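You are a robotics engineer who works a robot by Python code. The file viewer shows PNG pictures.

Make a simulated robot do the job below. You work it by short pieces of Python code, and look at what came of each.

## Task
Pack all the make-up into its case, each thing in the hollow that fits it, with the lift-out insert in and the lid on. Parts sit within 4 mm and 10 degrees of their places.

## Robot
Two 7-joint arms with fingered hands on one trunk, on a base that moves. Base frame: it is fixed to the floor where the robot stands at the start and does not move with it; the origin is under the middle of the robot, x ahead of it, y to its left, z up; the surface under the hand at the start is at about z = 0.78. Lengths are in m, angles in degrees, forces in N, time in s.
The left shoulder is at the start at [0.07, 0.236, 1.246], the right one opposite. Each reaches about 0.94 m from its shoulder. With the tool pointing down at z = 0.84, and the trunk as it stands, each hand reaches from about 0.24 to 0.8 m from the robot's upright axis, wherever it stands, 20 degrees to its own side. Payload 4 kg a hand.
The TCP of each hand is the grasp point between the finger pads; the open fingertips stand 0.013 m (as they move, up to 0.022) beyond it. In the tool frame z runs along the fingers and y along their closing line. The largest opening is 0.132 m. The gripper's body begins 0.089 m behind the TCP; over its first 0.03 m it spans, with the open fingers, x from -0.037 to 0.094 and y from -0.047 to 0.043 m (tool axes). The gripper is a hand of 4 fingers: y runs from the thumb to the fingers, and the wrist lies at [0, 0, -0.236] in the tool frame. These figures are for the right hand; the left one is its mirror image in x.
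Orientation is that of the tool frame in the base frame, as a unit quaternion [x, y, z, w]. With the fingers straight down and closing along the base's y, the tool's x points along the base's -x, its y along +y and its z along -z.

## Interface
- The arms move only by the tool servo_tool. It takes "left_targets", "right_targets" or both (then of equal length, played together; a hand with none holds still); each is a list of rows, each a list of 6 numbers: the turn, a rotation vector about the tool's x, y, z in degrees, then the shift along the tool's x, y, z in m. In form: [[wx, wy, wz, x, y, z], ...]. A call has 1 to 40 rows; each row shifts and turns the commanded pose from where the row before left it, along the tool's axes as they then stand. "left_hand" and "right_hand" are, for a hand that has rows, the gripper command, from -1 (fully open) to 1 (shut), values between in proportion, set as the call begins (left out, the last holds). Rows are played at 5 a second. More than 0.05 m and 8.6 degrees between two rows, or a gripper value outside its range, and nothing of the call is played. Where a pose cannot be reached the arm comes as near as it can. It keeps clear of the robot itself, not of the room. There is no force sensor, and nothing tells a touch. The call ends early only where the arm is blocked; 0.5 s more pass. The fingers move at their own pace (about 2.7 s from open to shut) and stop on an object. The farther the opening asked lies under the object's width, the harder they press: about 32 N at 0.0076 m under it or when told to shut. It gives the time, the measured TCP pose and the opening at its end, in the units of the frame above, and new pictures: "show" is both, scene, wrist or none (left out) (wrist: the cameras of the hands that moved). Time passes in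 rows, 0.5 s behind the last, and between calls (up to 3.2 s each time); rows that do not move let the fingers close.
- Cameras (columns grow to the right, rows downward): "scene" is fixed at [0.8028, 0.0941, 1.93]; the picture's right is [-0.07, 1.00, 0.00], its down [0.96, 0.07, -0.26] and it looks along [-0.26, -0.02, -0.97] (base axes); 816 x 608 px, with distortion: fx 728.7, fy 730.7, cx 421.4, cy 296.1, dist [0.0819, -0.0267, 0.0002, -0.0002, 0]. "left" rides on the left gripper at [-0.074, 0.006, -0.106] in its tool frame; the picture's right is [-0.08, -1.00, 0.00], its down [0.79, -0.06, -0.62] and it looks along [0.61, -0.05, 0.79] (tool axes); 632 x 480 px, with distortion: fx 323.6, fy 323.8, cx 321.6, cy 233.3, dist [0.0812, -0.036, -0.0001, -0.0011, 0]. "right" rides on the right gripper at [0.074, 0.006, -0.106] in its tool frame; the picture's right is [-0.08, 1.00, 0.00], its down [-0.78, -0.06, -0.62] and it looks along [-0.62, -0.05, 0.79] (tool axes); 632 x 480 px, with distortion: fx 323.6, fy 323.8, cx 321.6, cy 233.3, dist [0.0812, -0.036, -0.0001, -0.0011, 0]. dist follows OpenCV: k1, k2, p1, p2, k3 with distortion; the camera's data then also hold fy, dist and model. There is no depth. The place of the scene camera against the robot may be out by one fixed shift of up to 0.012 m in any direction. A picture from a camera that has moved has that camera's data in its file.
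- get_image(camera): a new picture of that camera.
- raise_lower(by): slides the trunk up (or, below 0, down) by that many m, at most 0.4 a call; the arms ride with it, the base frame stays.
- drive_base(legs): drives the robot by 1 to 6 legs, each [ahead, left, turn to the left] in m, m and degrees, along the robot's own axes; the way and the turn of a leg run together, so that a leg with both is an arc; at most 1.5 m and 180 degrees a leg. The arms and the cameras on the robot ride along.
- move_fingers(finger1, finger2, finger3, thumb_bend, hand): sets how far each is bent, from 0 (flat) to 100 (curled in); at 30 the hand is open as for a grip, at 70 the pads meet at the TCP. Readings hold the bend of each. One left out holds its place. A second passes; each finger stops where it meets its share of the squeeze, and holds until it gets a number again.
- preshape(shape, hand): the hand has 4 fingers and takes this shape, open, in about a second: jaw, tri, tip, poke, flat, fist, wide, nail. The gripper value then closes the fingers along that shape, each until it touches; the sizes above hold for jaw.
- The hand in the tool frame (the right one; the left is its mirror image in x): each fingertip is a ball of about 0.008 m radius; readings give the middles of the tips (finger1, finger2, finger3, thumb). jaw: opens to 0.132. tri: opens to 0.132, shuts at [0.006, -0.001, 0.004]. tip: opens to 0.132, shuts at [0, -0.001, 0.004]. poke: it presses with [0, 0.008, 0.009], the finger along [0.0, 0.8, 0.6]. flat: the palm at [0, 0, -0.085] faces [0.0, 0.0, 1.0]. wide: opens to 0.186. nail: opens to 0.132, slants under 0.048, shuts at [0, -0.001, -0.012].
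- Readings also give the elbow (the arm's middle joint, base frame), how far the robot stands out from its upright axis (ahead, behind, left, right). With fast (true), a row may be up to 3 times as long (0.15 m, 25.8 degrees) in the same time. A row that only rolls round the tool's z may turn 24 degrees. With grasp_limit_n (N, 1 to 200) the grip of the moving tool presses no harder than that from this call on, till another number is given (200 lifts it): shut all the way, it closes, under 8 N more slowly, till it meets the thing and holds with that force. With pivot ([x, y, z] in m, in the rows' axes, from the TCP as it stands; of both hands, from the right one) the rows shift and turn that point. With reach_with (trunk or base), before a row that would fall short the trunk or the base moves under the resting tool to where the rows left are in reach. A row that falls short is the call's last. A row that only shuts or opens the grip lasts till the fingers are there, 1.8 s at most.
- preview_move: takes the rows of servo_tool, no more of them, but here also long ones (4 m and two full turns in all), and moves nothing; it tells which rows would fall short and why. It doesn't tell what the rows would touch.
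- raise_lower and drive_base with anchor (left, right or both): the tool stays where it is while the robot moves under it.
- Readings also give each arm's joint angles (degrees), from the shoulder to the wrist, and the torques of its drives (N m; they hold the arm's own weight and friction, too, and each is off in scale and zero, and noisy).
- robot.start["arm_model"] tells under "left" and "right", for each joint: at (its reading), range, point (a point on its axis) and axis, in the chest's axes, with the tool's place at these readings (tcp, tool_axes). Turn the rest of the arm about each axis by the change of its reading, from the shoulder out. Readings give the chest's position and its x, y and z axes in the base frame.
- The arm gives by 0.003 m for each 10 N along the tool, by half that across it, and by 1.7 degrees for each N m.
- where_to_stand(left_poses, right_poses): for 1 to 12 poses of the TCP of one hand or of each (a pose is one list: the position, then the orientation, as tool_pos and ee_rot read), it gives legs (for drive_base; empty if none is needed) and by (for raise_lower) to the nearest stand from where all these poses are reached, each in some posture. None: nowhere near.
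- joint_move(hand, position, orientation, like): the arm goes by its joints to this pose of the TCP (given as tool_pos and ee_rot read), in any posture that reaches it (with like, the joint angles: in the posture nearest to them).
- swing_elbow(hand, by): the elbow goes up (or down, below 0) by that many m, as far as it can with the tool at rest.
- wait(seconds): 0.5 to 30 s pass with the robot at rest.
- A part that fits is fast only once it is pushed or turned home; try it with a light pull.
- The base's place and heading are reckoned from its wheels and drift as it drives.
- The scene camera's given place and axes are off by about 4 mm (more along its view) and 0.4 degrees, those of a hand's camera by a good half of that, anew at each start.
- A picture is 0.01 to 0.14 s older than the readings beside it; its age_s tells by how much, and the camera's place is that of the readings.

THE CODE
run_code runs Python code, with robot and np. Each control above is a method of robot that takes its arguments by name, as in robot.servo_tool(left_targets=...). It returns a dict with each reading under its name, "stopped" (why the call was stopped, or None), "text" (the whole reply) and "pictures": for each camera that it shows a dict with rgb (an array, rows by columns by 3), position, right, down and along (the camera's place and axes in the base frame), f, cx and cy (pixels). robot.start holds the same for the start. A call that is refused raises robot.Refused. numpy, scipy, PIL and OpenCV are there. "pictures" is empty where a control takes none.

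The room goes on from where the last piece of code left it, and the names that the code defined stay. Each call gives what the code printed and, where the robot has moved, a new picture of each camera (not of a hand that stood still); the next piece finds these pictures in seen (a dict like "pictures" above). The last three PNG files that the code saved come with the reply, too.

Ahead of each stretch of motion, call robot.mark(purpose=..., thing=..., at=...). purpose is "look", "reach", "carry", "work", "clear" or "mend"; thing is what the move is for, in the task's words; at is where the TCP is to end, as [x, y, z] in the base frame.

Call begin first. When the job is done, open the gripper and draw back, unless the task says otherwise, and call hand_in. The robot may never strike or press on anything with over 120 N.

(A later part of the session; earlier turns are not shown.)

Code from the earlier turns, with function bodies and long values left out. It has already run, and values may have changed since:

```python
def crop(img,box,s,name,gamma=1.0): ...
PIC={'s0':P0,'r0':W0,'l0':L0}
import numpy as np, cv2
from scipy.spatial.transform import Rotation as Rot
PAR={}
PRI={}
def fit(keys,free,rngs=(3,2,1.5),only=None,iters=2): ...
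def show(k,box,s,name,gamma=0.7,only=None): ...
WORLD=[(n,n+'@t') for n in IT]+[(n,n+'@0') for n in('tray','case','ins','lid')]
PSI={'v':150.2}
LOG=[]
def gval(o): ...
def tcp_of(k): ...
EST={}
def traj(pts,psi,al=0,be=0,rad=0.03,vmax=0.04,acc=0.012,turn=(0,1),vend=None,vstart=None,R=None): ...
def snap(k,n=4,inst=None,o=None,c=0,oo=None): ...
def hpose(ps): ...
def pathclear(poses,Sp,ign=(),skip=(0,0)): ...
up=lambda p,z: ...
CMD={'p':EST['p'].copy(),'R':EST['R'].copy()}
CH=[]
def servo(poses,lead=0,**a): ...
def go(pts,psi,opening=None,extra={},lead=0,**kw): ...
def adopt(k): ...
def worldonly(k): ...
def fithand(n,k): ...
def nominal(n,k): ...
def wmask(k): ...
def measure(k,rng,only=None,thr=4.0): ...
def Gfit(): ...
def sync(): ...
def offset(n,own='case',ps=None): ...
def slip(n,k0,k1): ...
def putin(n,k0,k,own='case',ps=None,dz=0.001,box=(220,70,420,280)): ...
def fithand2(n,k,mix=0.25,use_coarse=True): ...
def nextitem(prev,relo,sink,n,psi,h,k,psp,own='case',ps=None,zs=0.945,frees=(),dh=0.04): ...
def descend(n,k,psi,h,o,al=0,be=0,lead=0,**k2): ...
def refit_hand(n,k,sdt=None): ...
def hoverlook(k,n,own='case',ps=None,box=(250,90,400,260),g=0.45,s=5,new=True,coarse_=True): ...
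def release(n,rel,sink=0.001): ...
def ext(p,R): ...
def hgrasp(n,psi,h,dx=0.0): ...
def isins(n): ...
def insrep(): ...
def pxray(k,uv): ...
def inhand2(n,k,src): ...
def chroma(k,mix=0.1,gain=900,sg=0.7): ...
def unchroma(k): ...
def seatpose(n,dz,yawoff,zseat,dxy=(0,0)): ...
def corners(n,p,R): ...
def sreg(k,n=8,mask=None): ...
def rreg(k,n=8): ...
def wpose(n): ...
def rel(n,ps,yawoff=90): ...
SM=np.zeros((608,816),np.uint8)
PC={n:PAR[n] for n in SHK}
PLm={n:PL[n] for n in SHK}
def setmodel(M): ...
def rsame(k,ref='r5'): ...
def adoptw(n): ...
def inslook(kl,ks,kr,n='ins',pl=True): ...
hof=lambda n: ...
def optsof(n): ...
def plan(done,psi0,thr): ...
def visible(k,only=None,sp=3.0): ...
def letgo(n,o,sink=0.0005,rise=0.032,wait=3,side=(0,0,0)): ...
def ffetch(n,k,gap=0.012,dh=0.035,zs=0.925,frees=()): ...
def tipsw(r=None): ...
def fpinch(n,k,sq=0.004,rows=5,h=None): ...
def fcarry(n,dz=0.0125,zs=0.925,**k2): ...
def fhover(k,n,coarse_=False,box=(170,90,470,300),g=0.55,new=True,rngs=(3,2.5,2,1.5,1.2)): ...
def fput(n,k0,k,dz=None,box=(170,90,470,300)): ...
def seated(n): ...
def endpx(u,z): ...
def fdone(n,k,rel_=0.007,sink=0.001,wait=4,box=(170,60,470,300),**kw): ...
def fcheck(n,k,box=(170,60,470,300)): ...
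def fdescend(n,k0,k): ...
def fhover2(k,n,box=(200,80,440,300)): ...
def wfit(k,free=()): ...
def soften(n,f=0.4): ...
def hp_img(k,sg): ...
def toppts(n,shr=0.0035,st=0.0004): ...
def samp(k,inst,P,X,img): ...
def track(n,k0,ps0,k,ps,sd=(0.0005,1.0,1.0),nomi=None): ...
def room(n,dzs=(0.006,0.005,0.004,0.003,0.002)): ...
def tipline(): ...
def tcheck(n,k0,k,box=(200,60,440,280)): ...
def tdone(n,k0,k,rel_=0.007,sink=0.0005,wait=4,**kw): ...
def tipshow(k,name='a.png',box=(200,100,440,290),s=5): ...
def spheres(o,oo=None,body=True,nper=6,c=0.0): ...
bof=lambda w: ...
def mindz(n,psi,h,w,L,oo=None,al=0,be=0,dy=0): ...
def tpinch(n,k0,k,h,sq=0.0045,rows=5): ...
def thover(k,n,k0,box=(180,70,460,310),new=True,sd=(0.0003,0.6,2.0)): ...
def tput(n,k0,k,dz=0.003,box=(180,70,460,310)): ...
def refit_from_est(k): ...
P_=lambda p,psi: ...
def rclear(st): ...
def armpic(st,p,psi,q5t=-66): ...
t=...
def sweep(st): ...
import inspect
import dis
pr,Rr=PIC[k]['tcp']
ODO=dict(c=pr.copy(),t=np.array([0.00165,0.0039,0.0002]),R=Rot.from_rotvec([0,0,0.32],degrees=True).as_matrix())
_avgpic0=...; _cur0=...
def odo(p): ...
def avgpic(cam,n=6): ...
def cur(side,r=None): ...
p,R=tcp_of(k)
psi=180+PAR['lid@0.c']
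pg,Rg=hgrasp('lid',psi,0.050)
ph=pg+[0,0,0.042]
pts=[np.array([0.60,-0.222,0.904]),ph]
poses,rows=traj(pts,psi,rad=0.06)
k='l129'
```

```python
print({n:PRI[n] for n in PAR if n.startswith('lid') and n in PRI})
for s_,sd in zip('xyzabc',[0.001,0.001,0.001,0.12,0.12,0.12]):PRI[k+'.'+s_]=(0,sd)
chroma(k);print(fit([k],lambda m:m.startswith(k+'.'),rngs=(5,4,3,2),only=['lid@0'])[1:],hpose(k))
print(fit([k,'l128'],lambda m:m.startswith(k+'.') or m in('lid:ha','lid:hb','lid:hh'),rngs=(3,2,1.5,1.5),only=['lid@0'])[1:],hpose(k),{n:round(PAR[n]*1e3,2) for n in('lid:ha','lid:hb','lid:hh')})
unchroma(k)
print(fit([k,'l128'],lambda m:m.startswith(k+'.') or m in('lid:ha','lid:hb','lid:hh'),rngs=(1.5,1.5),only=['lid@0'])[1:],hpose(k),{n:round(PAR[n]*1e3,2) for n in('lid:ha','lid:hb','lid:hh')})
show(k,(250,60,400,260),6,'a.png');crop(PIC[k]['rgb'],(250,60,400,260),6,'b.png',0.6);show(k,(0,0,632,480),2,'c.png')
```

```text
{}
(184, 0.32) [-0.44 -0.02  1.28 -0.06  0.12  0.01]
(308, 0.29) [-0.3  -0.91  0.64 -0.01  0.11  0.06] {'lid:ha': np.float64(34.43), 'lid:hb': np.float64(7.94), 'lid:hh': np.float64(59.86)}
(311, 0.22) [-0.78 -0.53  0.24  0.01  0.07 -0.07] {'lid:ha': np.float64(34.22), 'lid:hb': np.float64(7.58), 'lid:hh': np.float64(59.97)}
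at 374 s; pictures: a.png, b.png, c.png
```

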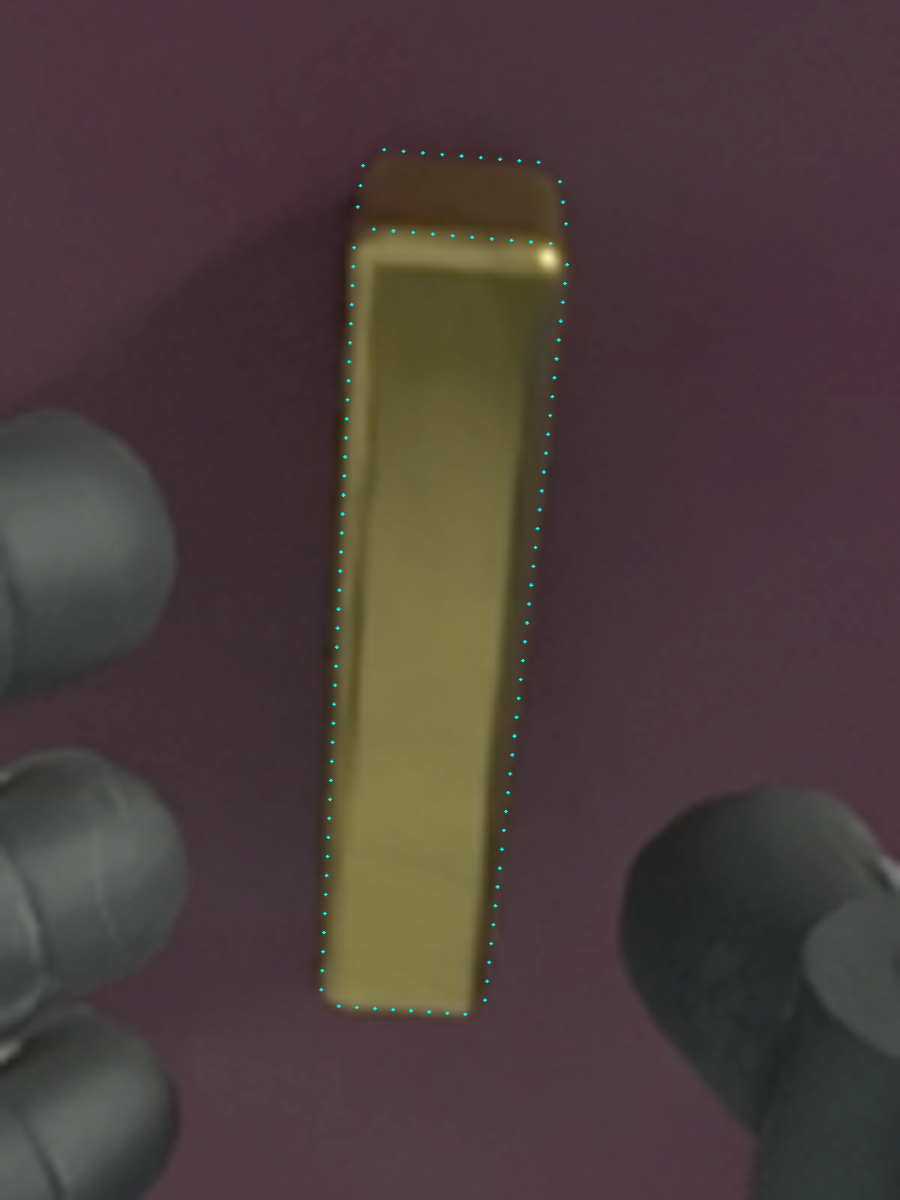

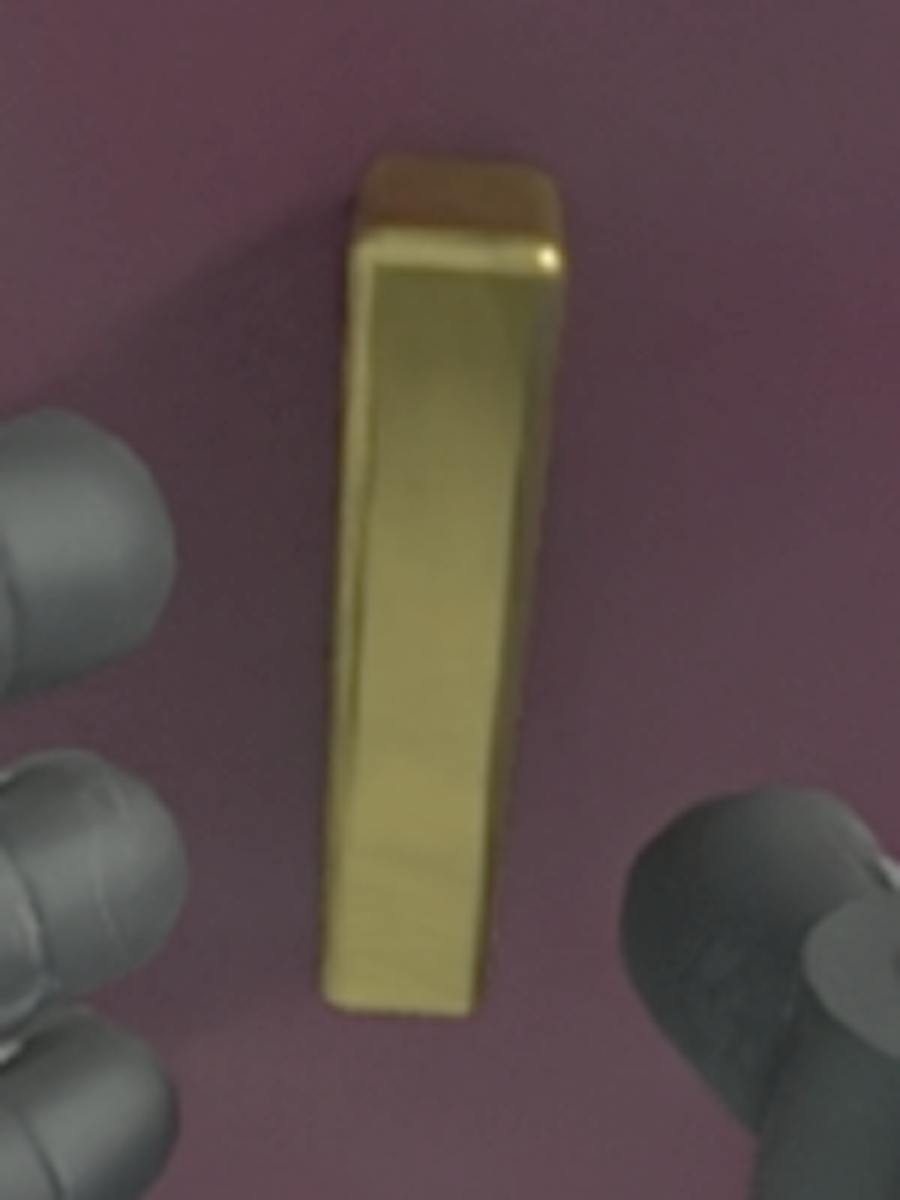

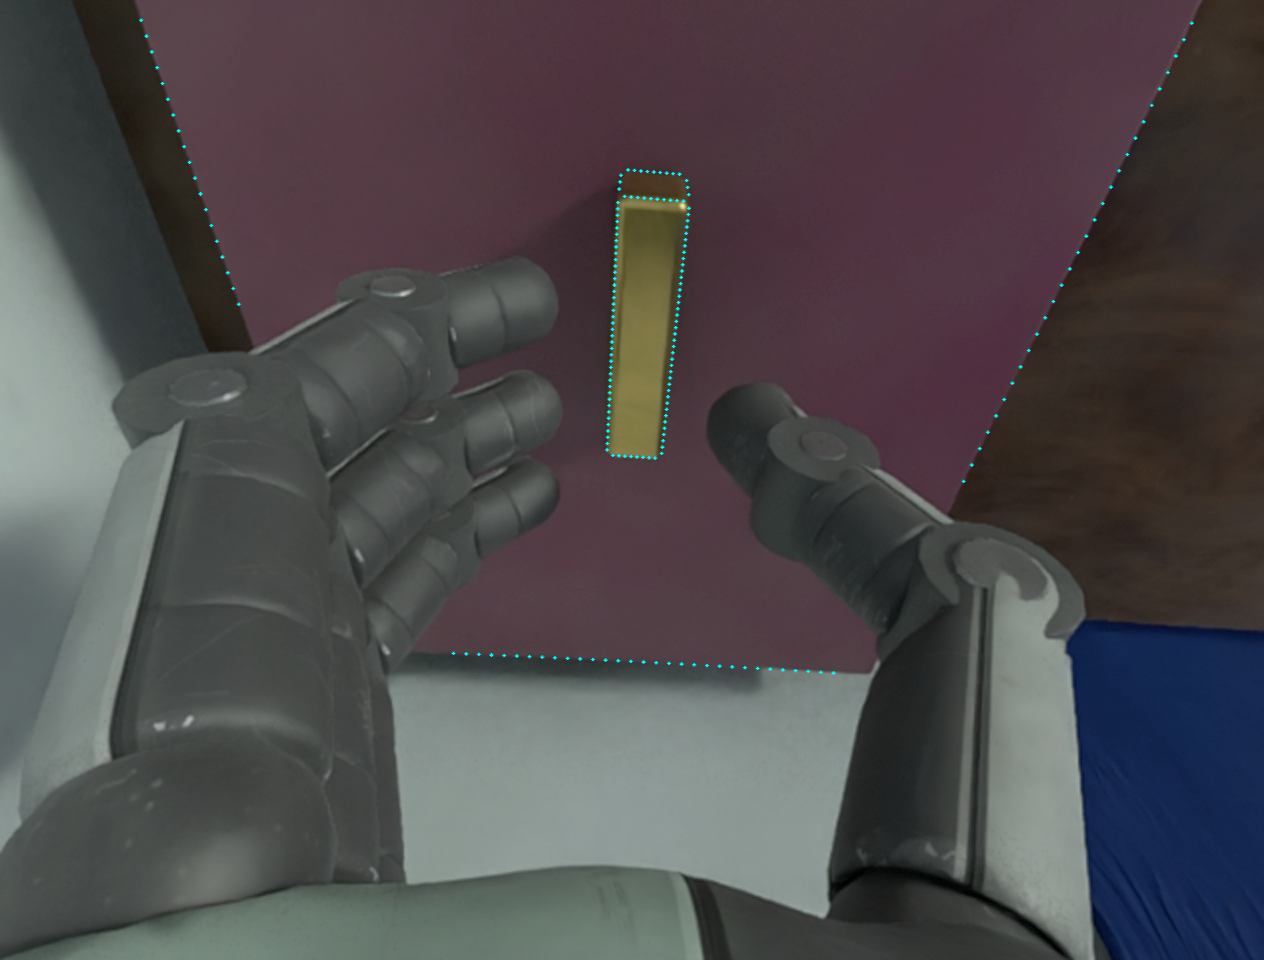

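```python
adopt('l129')
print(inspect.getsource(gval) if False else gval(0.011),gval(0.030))
pg,Rg=hgrasp('lid',psi,0.0505)
print(pg,(pg-EST['p'])*1e3)
robot.mark(purpose='reach',thing='lid',at=pg.round(3).tolist())
r=go([pg],psi,vmax=0.02,acc=0.008)
snap('l130',n=6);k='l130'
for s_,sd in zip('xyzabc',[0.001,0.001,0.001,0.12,0.12,0.12]):PRI[k+'.'+s_]=(0,sd)
chroma(k);print(fit([k],lambda m:m.startswith(k+'.'),rngs=(5,4,3,2),only=['lid@0'])[1:],hpose(k));unchroma(k)
print(fit([k],lambda m:m.startswith(k+'.'),rngs=(2,1.5),only=['lid@0'])[1:],hpose(k));adopt(k)
show(k,(0,0,632,480),2,'a.png')
```

```text
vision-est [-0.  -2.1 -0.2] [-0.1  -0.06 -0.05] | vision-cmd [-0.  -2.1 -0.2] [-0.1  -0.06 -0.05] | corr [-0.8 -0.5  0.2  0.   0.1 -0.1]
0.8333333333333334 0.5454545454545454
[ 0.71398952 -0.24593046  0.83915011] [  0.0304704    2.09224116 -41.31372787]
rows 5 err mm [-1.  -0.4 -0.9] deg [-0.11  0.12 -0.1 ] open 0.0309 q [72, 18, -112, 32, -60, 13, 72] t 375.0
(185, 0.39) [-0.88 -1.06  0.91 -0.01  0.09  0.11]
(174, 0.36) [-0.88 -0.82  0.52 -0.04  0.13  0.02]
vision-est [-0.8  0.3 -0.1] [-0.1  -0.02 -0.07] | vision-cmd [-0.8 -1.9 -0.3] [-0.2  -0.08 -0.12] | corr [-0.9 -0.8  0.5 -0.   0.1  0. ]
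at 375 s; pictures: scene, left, a.png
```

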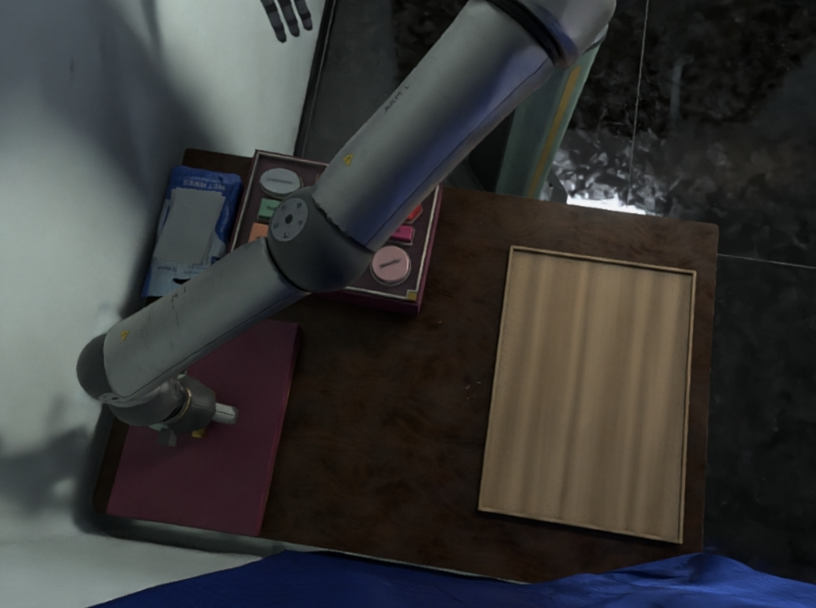

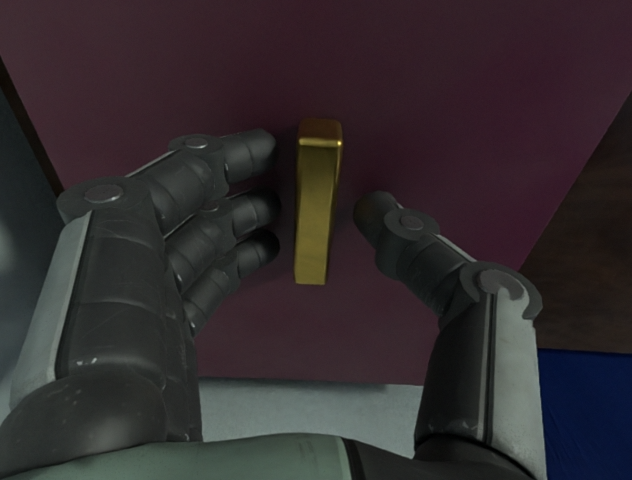

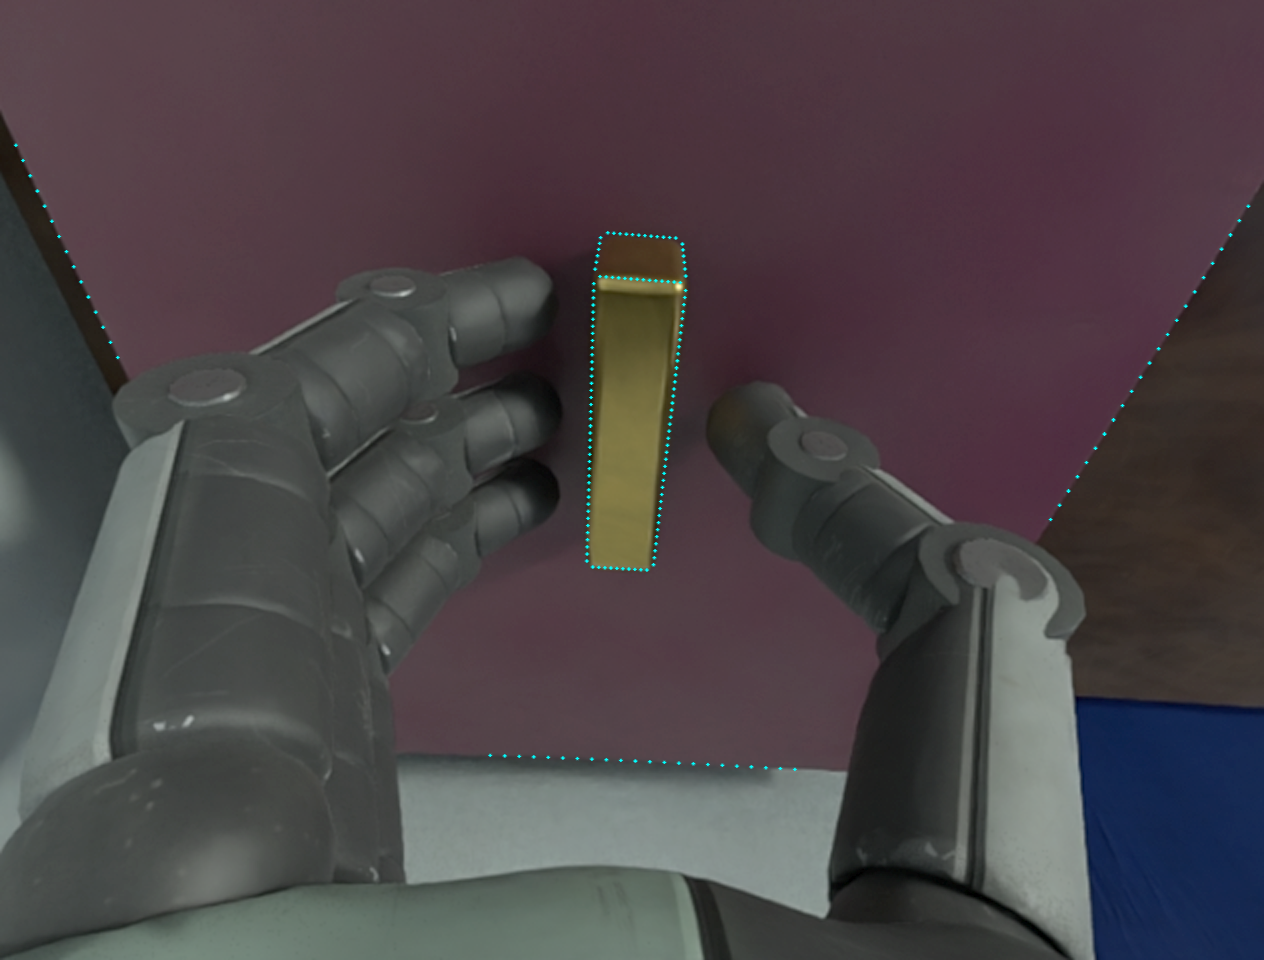

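```python
p,R=EST['p'].copy(),EST['R'].copy()
r=servo([(p,R)]*4,left_hand=gval(0.0110))
print(np.array(r['left_fingertips']).round(4).tolist())
snap('l131',n=6);k='l131'
for s_ in 'xyzabc':PAR[k+'.'+s_]=PAR['l130.'+s_]
ps=inhand2('lid',k,'lid@0');print(hpose(ps))
PIC[k]['inst']=[('lid','lid@h')]
print({n:PRI.get(n) for n in PAR if n.startswith('lid@h')})
chroma(k);print(fit([k],lambda m:m.startswith('lid@h'),rngs=(5,4,3,2))[1:],hpose(ps));unchroma(k)
print(fit([k],lambda m:m.startswith('lid@h'),rngs=(2,1.5))[1:],hpose(ps))
show(k,(0,0,632,480),2,'a.png')
```

```text
rows 4 err mm [-0.6 -0.8 -1.1] deg [-0.13  0.03 -0.03] open 0.0161 q [72, 18, -111, 33, -60, 12, 72] t 377.6
[[-0.0224, 0.0149, 0.0039], [0.0003, 0.0143, 0.0043], [0.0227, 0.0124, 0.0052], [0.0001, -0.0151, 0.0025]]
[  -1.1     0.65  -54.49   -0.15   -0.05 -179.95]
{'lid@h.x': None, 'lid@h.y': None, 'lid@h.z': None, 'lid@h.c': None, 'lid@h.a': (-0.15428076280238254, 10), 'lid@h.b': (-0.0515383692724299, 10)}
(139, 0.29) [  -0.8    -0.19  -53.39   -0.35   -0.13 -179.92]
(137, 0.21) [  -0.85   -0.31  -53.79   -0.33   -0.08 -179.53]
at 378 s; pictures: scene, left, a.png
```

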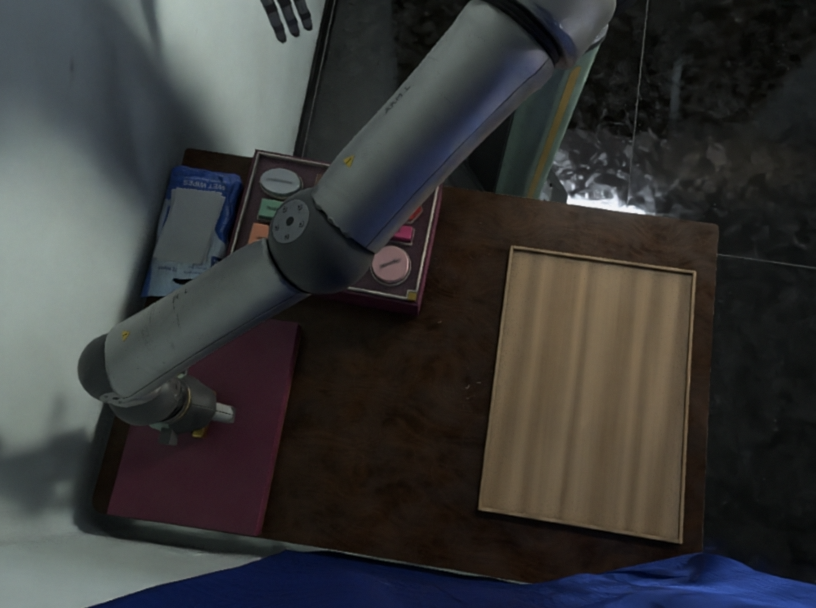

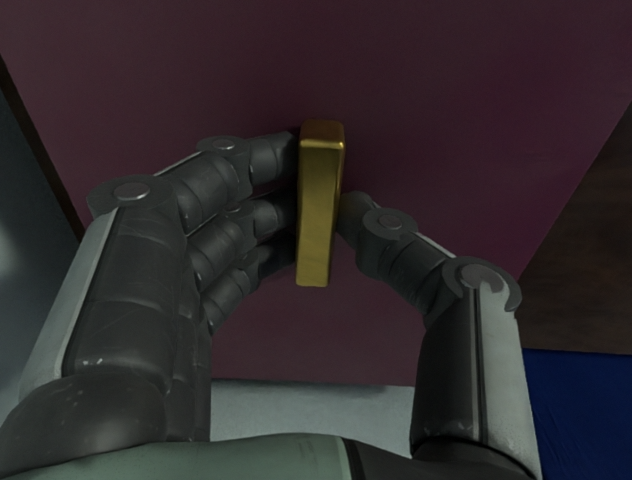

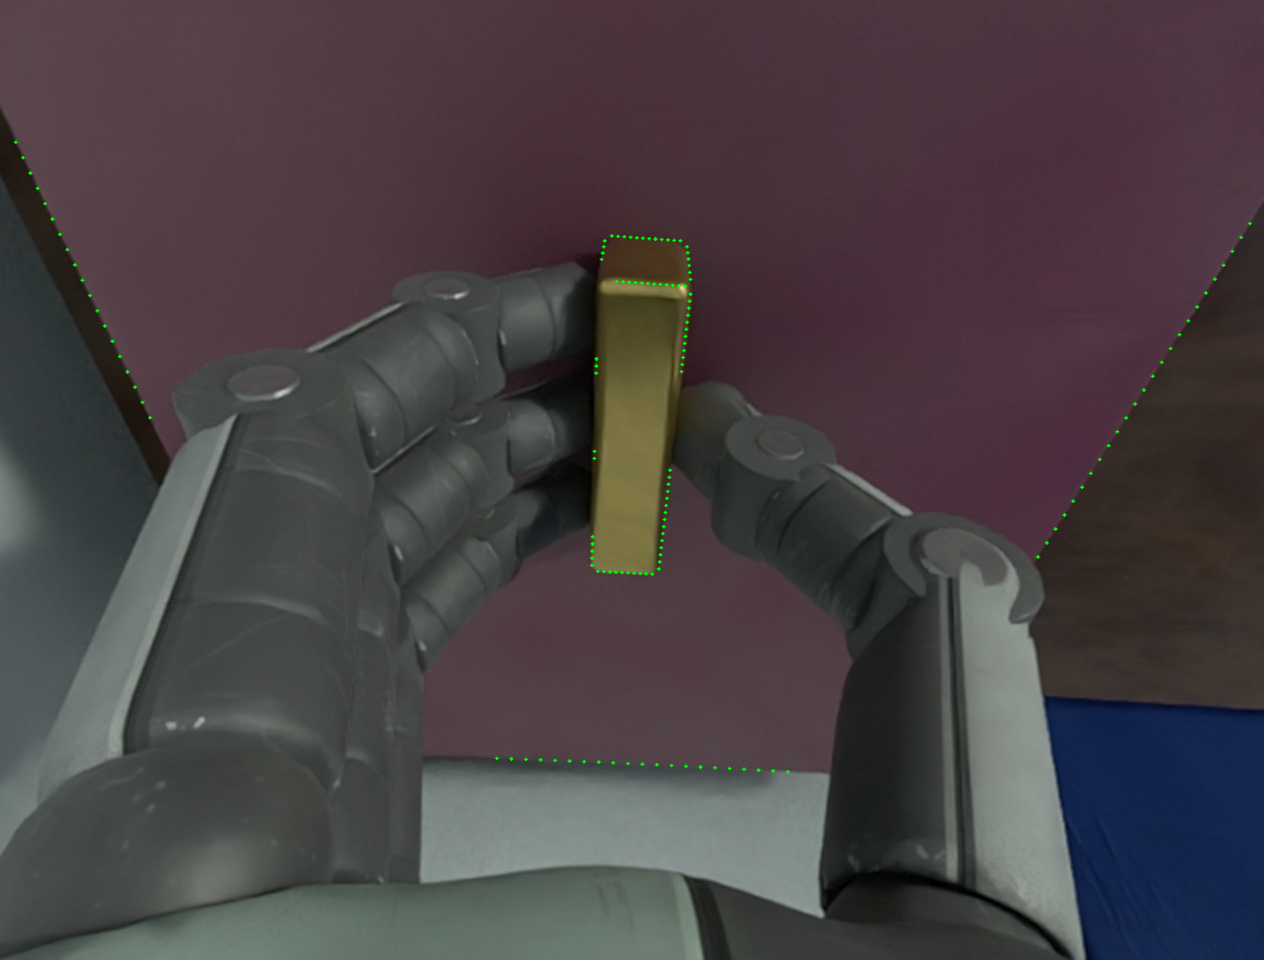

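```python
p0=EST['p'].copy();pl=np.array([0.700,-0.225,0.925])
pts=[up(p0,0.885),pl]
poses,rows=traj(pts,psi,rad=0.04,vmax=0.025,acc=0.007)
C=np.array([corners('lid',p,R) for p,R in poses]);print(len(rows),C[...,0].min(1).round(3),C[...,2].min(1).round(3),(C[...,1]-(-0.335-0.085*(C[...,0]-0.07))).min(1).round(3))
pf,Rf,psf=seatpose('lid',0.035,-90,0.063);print(pf,psf)
robot.mark(purpose='carry',thing='lid',at=seatpose('lid',0,-90,0.063)[0].round(3).tolist())
r=go(pts,psi,rad=0.04,vmax=0.025,acc=0.007)
def lidpic(k,n=6,rngs=(6,5,4,3,2)):
    snap(k,n=n);PIC[k]['inst']=[('lid','lid@h')]
    chroma(k);a=fit([k],lambda m:m.startswith('lid@h'),rngs=rngs)[1:];h=hpose('lid@h');unchroma(k)
    print(a,h,fit([k],lambda m:m.startswith('lid@h'),rngs=(2,1.5))[1:],hpose('lid@h'))
lidpic('l132');show('l132',(0,0,632,480),2,'a.png');print(np.array(r['left_fingertips']).round(4).tolist(),r['left_joint torques'],LOG[-2]['left_joint torques'])
```

```text
8 [0.547 0.547 0.547 0.545 0.541 0.537 0.535 0.534] [0.786 0.794 0.808 0.827 0.846 0.859 0.866 0.868] [0.036 0.036 0.037 0.04  0.046 0.051 0.054 0.055]
[ 0.41397827 -0.07890861  0.93593506] 82.28008272425399
rows 8 err mm [-2.1  1.5 -0.3] deg [0.35 0.1  0.13] open 0.016 q [82, 32, -107, 62, -68, 4, 82] t 380.3
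(118, 0.4) [   0.04   -1.24  -52.85   -1.53   -0.74 -180.27] (132, 0.19) [  -0.71   -1.76  -53.97   -1.86   -0.41 -179.69]
[[-0.0224, 0.0149, 0.0039], [0.0003, 0.0143, 0.0043], [0.0227, 0.0124, 0.0052], [0.0001, -0.0151, 0.0025]] [24.9, 0.62, 8.86, -1.02, 0.01, -0.1, -0.08] [26.19, 1.76, 5.61, -2.02, -0.07, -0.18, -0.02]
at 380 s; pictures: scene, left, a.png
```

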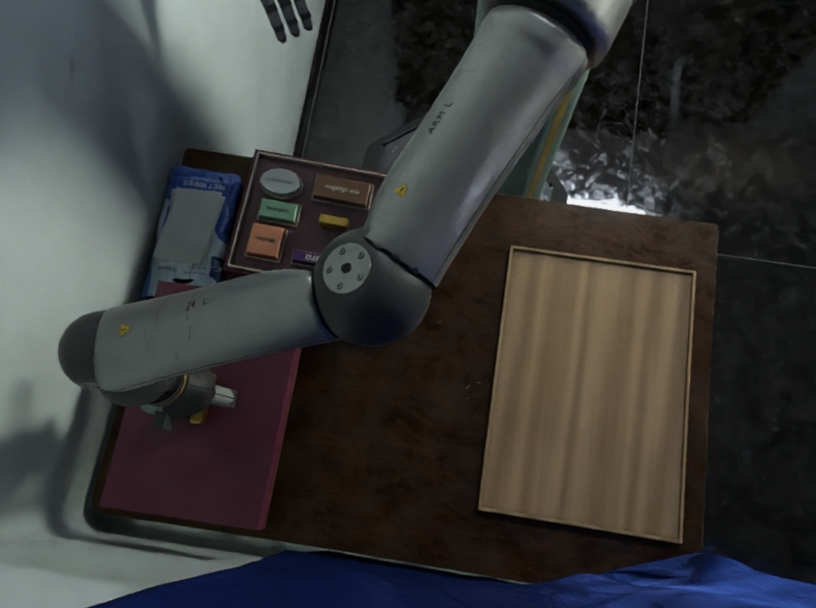

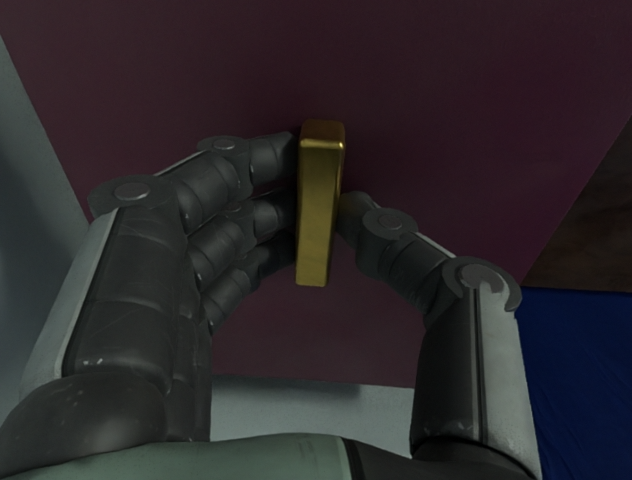

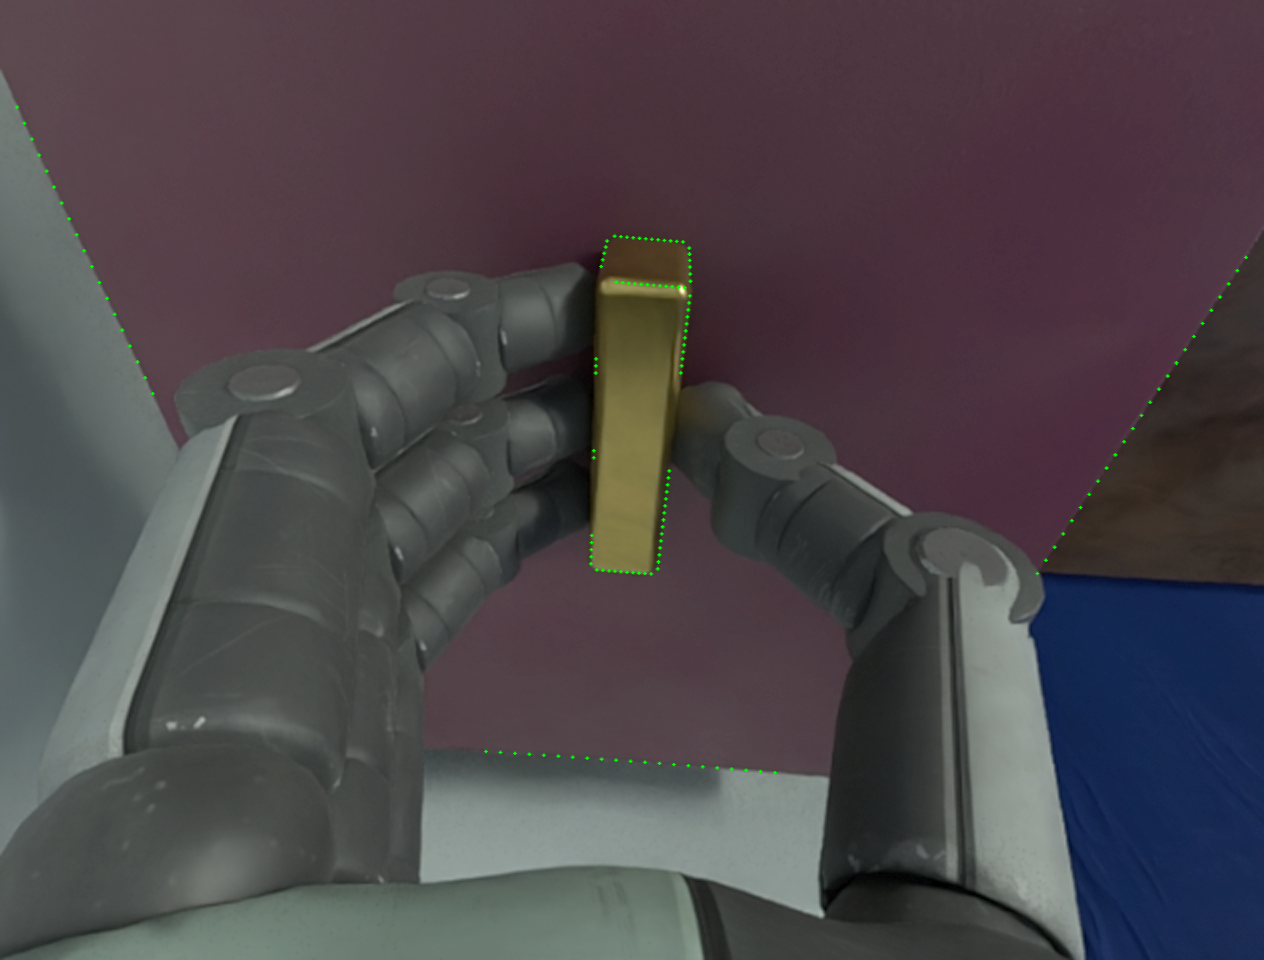

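```python
p,R=cur('left');pt,Rt=PIC['l132']['tcp'];print(p,pt,EST['p'],Rot.from_matrix(R@Rt.T).as_rotvec(degrees=True))
for s_ in 'xyzabc':PAR['l132.'+s_]=PAR['l130.'+s_]
EST['p'],EST['R']=tcp_of('l132');wpose('lid');print(hpose('lid@w'))
sreg('s13',n=16);PIC['s13']['inst']=[i for i in WORLD if i[0]!='lid']+[('lid','lid@w')]
show('s13',(80,260,320,550),4,'a.png',only=['lid@w']);crop(PIC['s13']['rgb'],(80,260,320,550),4,'b.png',0.55);crop(PIC['s11']['rgb'],(80,260,320,550),4,'c.png',0.55)
```

```text
[ 0.69790792 -0.22351963  0.9247    ] [ 0.69906617 -0.22396913  0.92669549] [ 0.7   -0.225  0.925] [-0.0148279   0.02245581  0.10807394]
[ 699.41 -223.2   871.76    2.14    0.36   -5.03]
at 380 s; pictures: a.png, b.png, c.png
```

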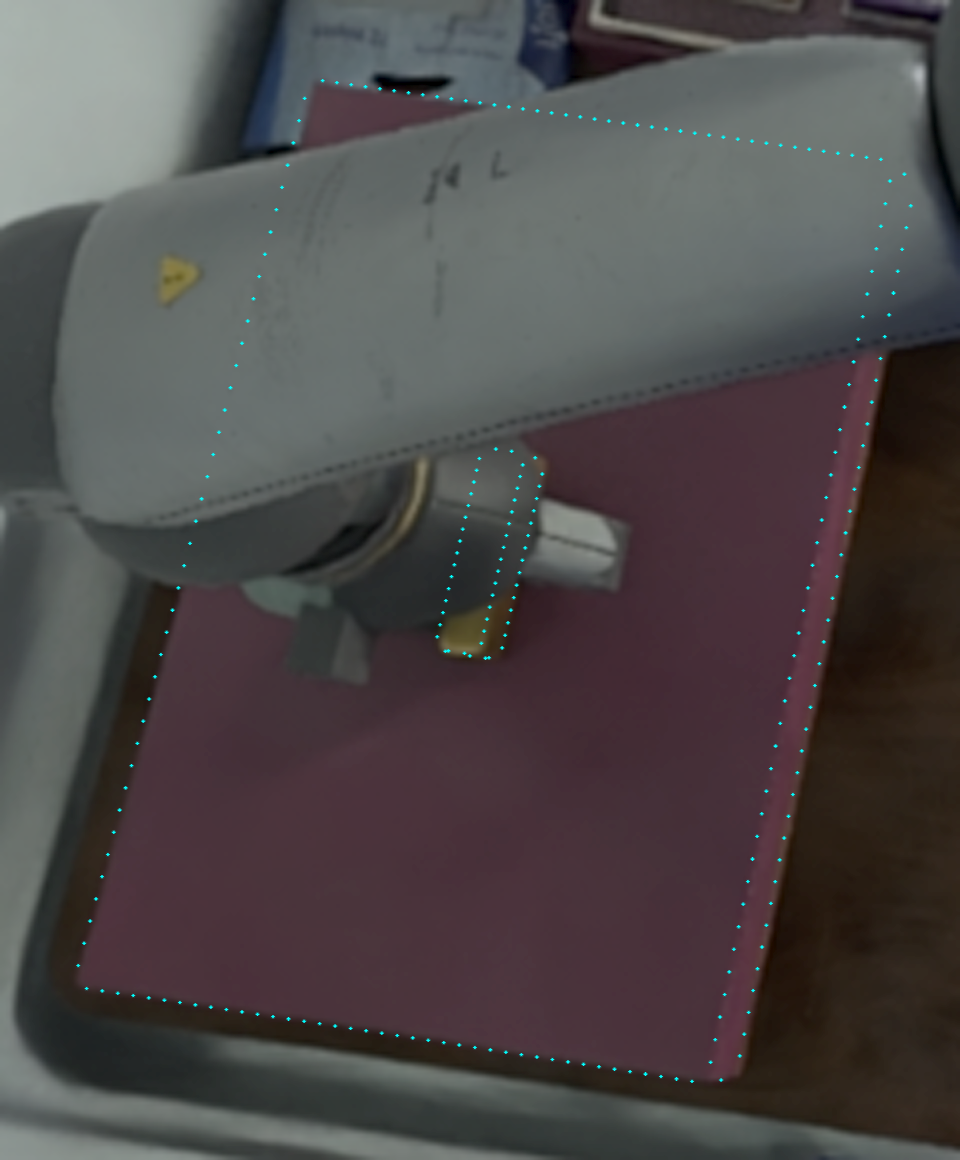

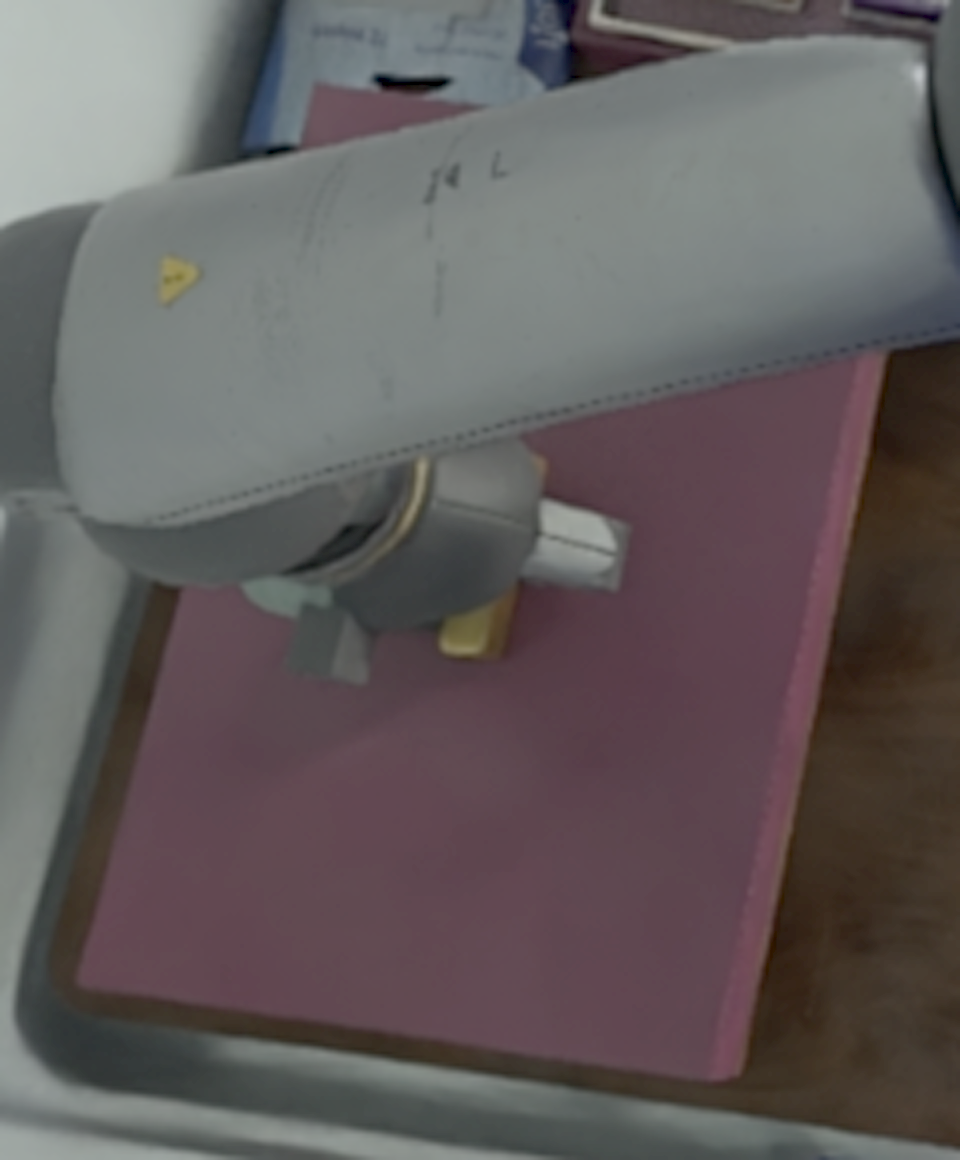

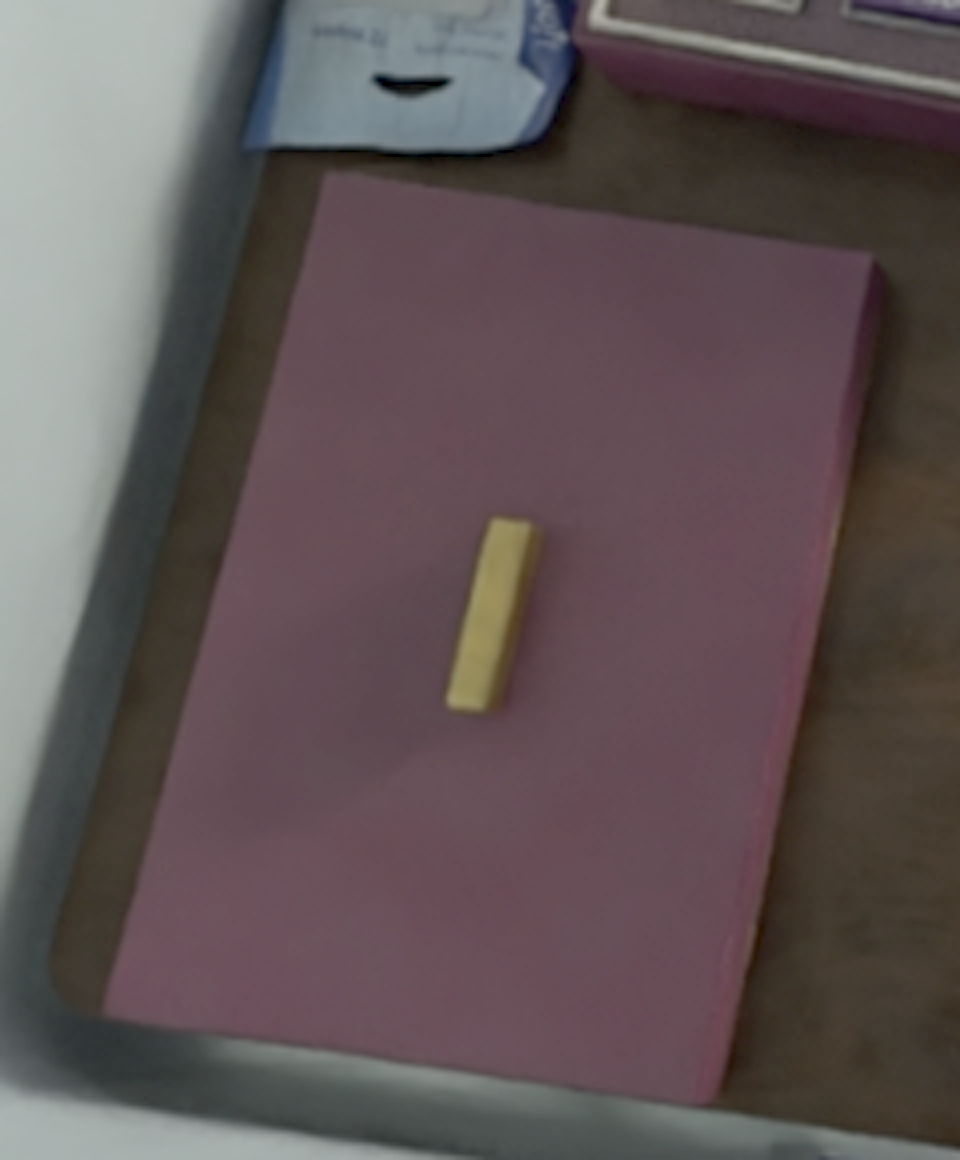

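```python
def polymask(polys,box=(0,0),s=1,shape=(608,816)):
    m=np.zeros(shape,np.uint8)
    for P_ in polys:cv2.fillPoly(m,[np.round(np.array(P_,float)/s+box).astype(np.int32)],1)
    return m
print(SM.dtype,SM.shape,SM.max(),PIC['l132']['mask'].dtype,PIC['l132']['mask'].mean())
m=polymask([[(0,190),(290,135),(480,90),(800,20),(960,20),(960,345),(880,368),(570,450),(650,520),(640,610),(530,680),(280,700),(170,605),(0,520)]],(80,260),4)
PIC['s13']['mask']=m.astype(SM.dtype)
h0=hpose('lid@w')
for mode in('chroma','lum'):
    wpose('lid');PRI['lid@w.z']=(PAR['lid@w.z'],0.001)
    for s_ in 'ab':PRI['lid@w.'+s_]=(PAR['lid@w.'+s_],0.3)
    if mode=='chroma':chroma('s13')
    else:unchroma('s13')
    print(mode,fit(['s13'],lambda m:m.startswith('lid@w'),rngs=(2.5,2,1.5,1.5),only=['lid@w'])[1:],hpose('lid@w'),(hpose('lid@w')-h0).round(2))
print({n:round(v,5) for n,v in PAR.items() if n.startswith(('s13','scene','S.','s11','s1.'))})
show('s13',(80,260,320,550),4,'a.png',only=['lid@w'])
```

```text
uint8 (608, 816) 1 uint8 0.4099914293248945
chroma (127, 0.42) [ 700.05 -223.13  871.73    2.14    0.31   -4.96] [ 0.64  0.07 -0.03  0.   -0.05  0.07]
lum (131, 0.27) [ 699.24 -221.76  871.9     2.13    0.24   -5.06] [-0.17  1.44  0.14 -0.01 -0.12 -0.03]
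{'scene.x': np.float64(-0.01009), 'scene.y': np.float64(-0.00452), 'scene.z': np.float64(0.00201), 'scene.a': np.float64(0.31938), 'scene.b': np.float64(-0.03846), 'scene.c': np.float64(-0.50693)}
at 380 s; pictures: a.png
```

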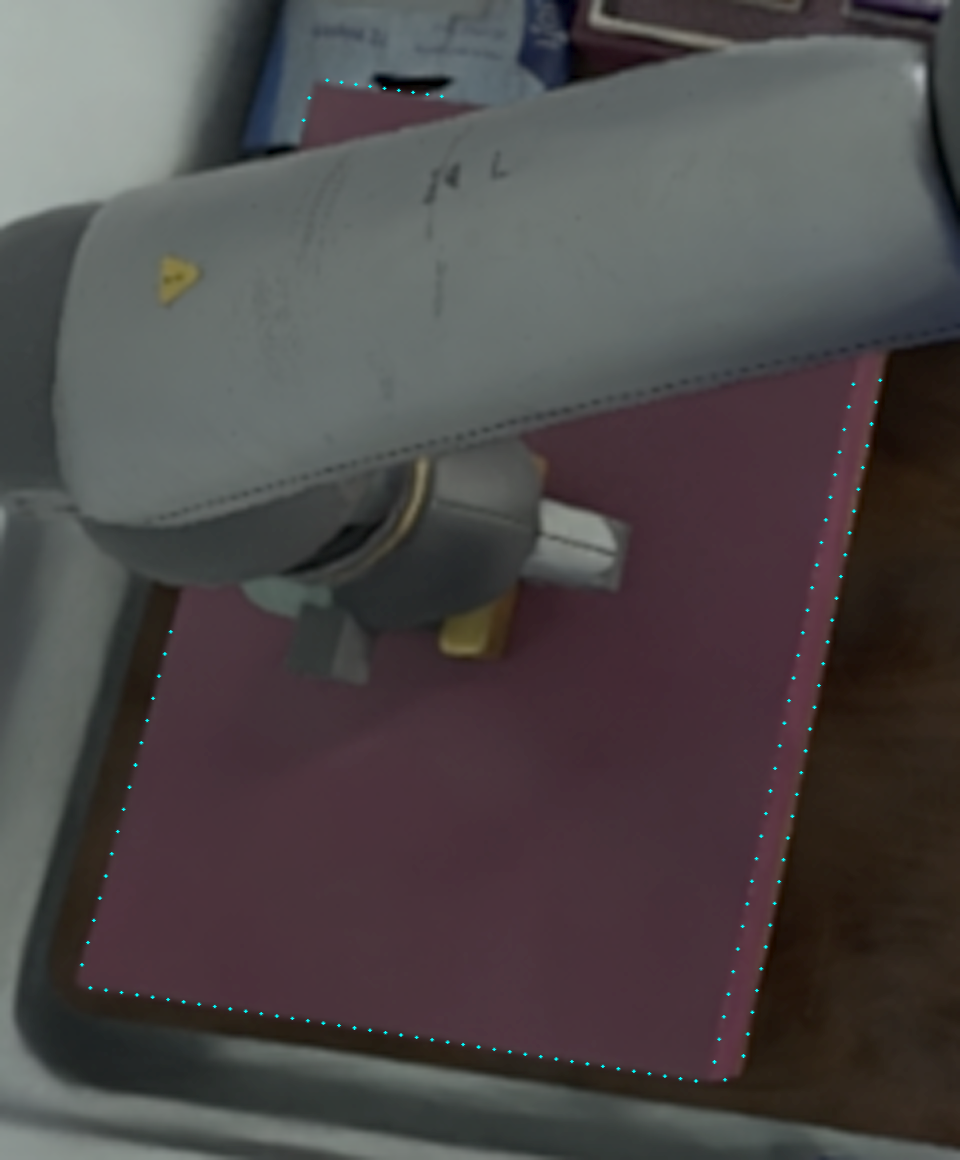

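```python
wpose('lid');PAR['lid@w.x']=0.6995;PAR['lid@w.y']=-0.2226;PAR['lid@w.z']-=0.0005;adoptw('lid')
ph,Rh,psh=seatpose('lid',0.0,-90,0.079);print(ph,psh)
pts=[np.array([0.665,-0.155,0.958]),np.array([0.53,-0.085,0.958]),up(ph,0.958),ph]
kw=dict(R=Rh,rad=0.028,turn=(0.14,0.74),vmax=0.03,acc=0.007)
poses,rows=traj(pts,psh,**kw)
C=np.array([corners('lid',p,R) for p,R in poses])
np.set_printoptions(linewidth=200)
print(len(rows));print('psi',[round(float(np.degrees(np.arctan2(R[1,0],R[0,0])))) for p,R in poses])
print('p',np.array([p for p,R in poses]).round(3).T)
print('xmax',C[...,0].max(1).round(3));print('xmin',C[...,0].min(1).round(3));print('zmin',(C[...,2].min(1)-Z0).round(3));print('wall',(C[...,1]-(-0.335-0.085*(C[...,0]-0.07))).min(1).round(3))
print('axis',np.linalg.norm(C[...,:2]-[0.1037,0.1225],axis=2).min(1).round(3))
t=robot.preview_move(left_targets=rows);print(t['text'])
```

```text
vision-est [ 0.1  0.6 -0.5] [ 0.   -0.    0.01]
[ 0.41399615 -0.07873497  0.91714435] 82.44215977244397
17
psi [-5, -5, -5, -5, -5, -5, -6, -8, -12, -16, -20, -25, -30, -34, -37, -39, -40]
p [[ 0.697  0.693  0.686  0.676  0.66   0.635  0.609  0.582  0.556  0.528  0.498  0.469  0.439  0.418  0.414  0.414  0.414]
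 [-0.222 -0.213 -0.199 -0.179 -0.156 -0.14  -0.126 -0.112 -0.098 -0.088 -0.083 -0.082 -0.08  -0.079 -0.079 -0.079 -0.079]
 [ 0.927  0.931  0.937  0.947  0.956  0.958  0.958  0.958  0.958  0.958  0.958  0.958  0.958  0.948  0.931  0.921  0.917]]
xmax [0.865 0.861 0.854 0.844 0.828 0.803 0.777 0.755 0.733 0.71  0.685 0.658 0.631 0.611 0.607 0.606 0.606]
xmin [0.531 0.527 0.52  0.51  0.494 0.469 0.442 0.411 0.38  0.348 0.315 0.281 0.25  0.228 0.224 0.225 0.225]
Traceback (most recent call last):
  File "code200", line 10, in <module>
    print('xmax',C[...,0].max(1).round(3));print('xmin',C[...,0].min(1).round(3));print('zmin',(C[...,2].min(1)-Z0).round(3));print('wall',(C[...,1]-(-0.335-0.085*(C[...,0]-0.07))).min(1).round(3))
                                                                                                                ^^
NameError: name 'Z0' is not defined
at 380 s; pictures: none, as the robot has not moved
```

```python
import io,contextlib
b=io.StringIO()
with contextlib.redirect_stdout(b):
    for i in dis.get_instructions(traj):
        if i.opname not in('PUSH_NULL','CACHE','RESUME'):print(i.argrepr if i.argrepr else i.opname.lower()[:6],end=' ')
print(b.getvalue()[:3000]);print(PSI,[n for n in PAR if n.lower().startswith('z')],PAR.get('Z0'),PAR.get('z0'))
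```

```text
EST 'p' binary EST 'R' binary Rc, p0 PSI 'v' binary psi0 blend + NULL p0 build_ list + NULL pts call + rad call P np r_ 0 np cumsum + NULL|self np linalg norm + NULL|self np diff + NULL|self P 0 ('axis',) call_k 1 ('axis',) call_k 1e-09 + call build_ binary s np linspace + NULL|self 0 s -1 binary 600 call S_ np c_ range + NULL 3 call get_it i swap build_ swap get_it to L2 i np interp + NULL|self S_ s, P None None build_ i build_ binary call list_a to L1 end_fo pop_to swap i binary T P turn unpack a b b 0 bool(<=) to L3 s -1 binary b + b to L4 b 1 bool(==) to L4 s -1 binary b np clip + NULL|self S_ a - max + NULL b a - 1e-06 call / 0 1 call U 0.5 U * 0.5 3 U * U * 2 U 3 ** * - * + U Rot from_matrix + NULL|self Rdown + NULL psi0 call T Rc @ call as_rotvec + NULL|self True ('degrees',) call_k e0 Rot from_matrix + NULL|self Rdown + NULL psi call T R to L5 Rhand + NULL psi, al be call to L6 R @ call as_rotvec + NULL|self True ('degrees',) call_k e1 np hypot + NULL|self abs + NULL psi, psi0 - call abs + NULL e1 2 binary e0 2 binary - call + np linalg norm + NULL|self e1 None 2 binary e0 None 2 binary - call 1.5 * call ang np maximum + NULL|self np diff + NULL|self S_ call np diff + NULL|self U call ang * 8.2 / vmax * call ds np full + NULL|self 600 vmax call v vend to_boo to L7 vend 1 binary v S_ s -1 binary vend 0 binary - > store_ vstart to_boo to L8 vstart 1 binary v S_ vstart 0 binary < store_ 0 copy v 0 store_ v -1 store_ range + NULL 1 600 call get_it to L10 i min + NULL v i binary np sqrt + NULL|self v i 1 - binary 2 ** 2 acc * ds i 1 - binary * + call call v i store_ to L9 end_fo pop_to range + NULL 598 -1 -1 call get_it to L12 i min + NULL v i binary np sqrt + NULL|self v i 1 + binary 2 ** 2 acc * ds i binary * + call call v i store_ to L11 end_fo pop_to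 np r_ 0 np cumsum + NULL|self 2 ds * v 1 None binary v None -1 binary + / call build_ binary T int + NULL np ceil + NULL|self T -1 binary call call n build_ poses np arange + NULL|self 1 n 1 + call T -1 binary * n / get_it to L16 t np interp + NULL|self t T U call w poses append + NULL|self np array + NULL|self range + NULL 3 call get_it i swap build_ swap get_it to L15 i np interp + NULL|self t T P None None build_ i build_ binary call list_a to L14 end_fo pop_to swap i call Rdown + NULL psi0, psi psi0 - w * + call rv + NULL e0 1 w - * e1 w * + call @ build_ call pop_to to L13 end_fo pop_to poses rows_from + NULL poses p0, Rc call build_ return swap pop_to swap i rerais swap pop_to swap i rerais 
{'v': np.float64(174.69298421895186)} ['ZT', 'Z0'] 0.7841501068209836 None
at 380 s; pictures: none, as the robot has not moved
```

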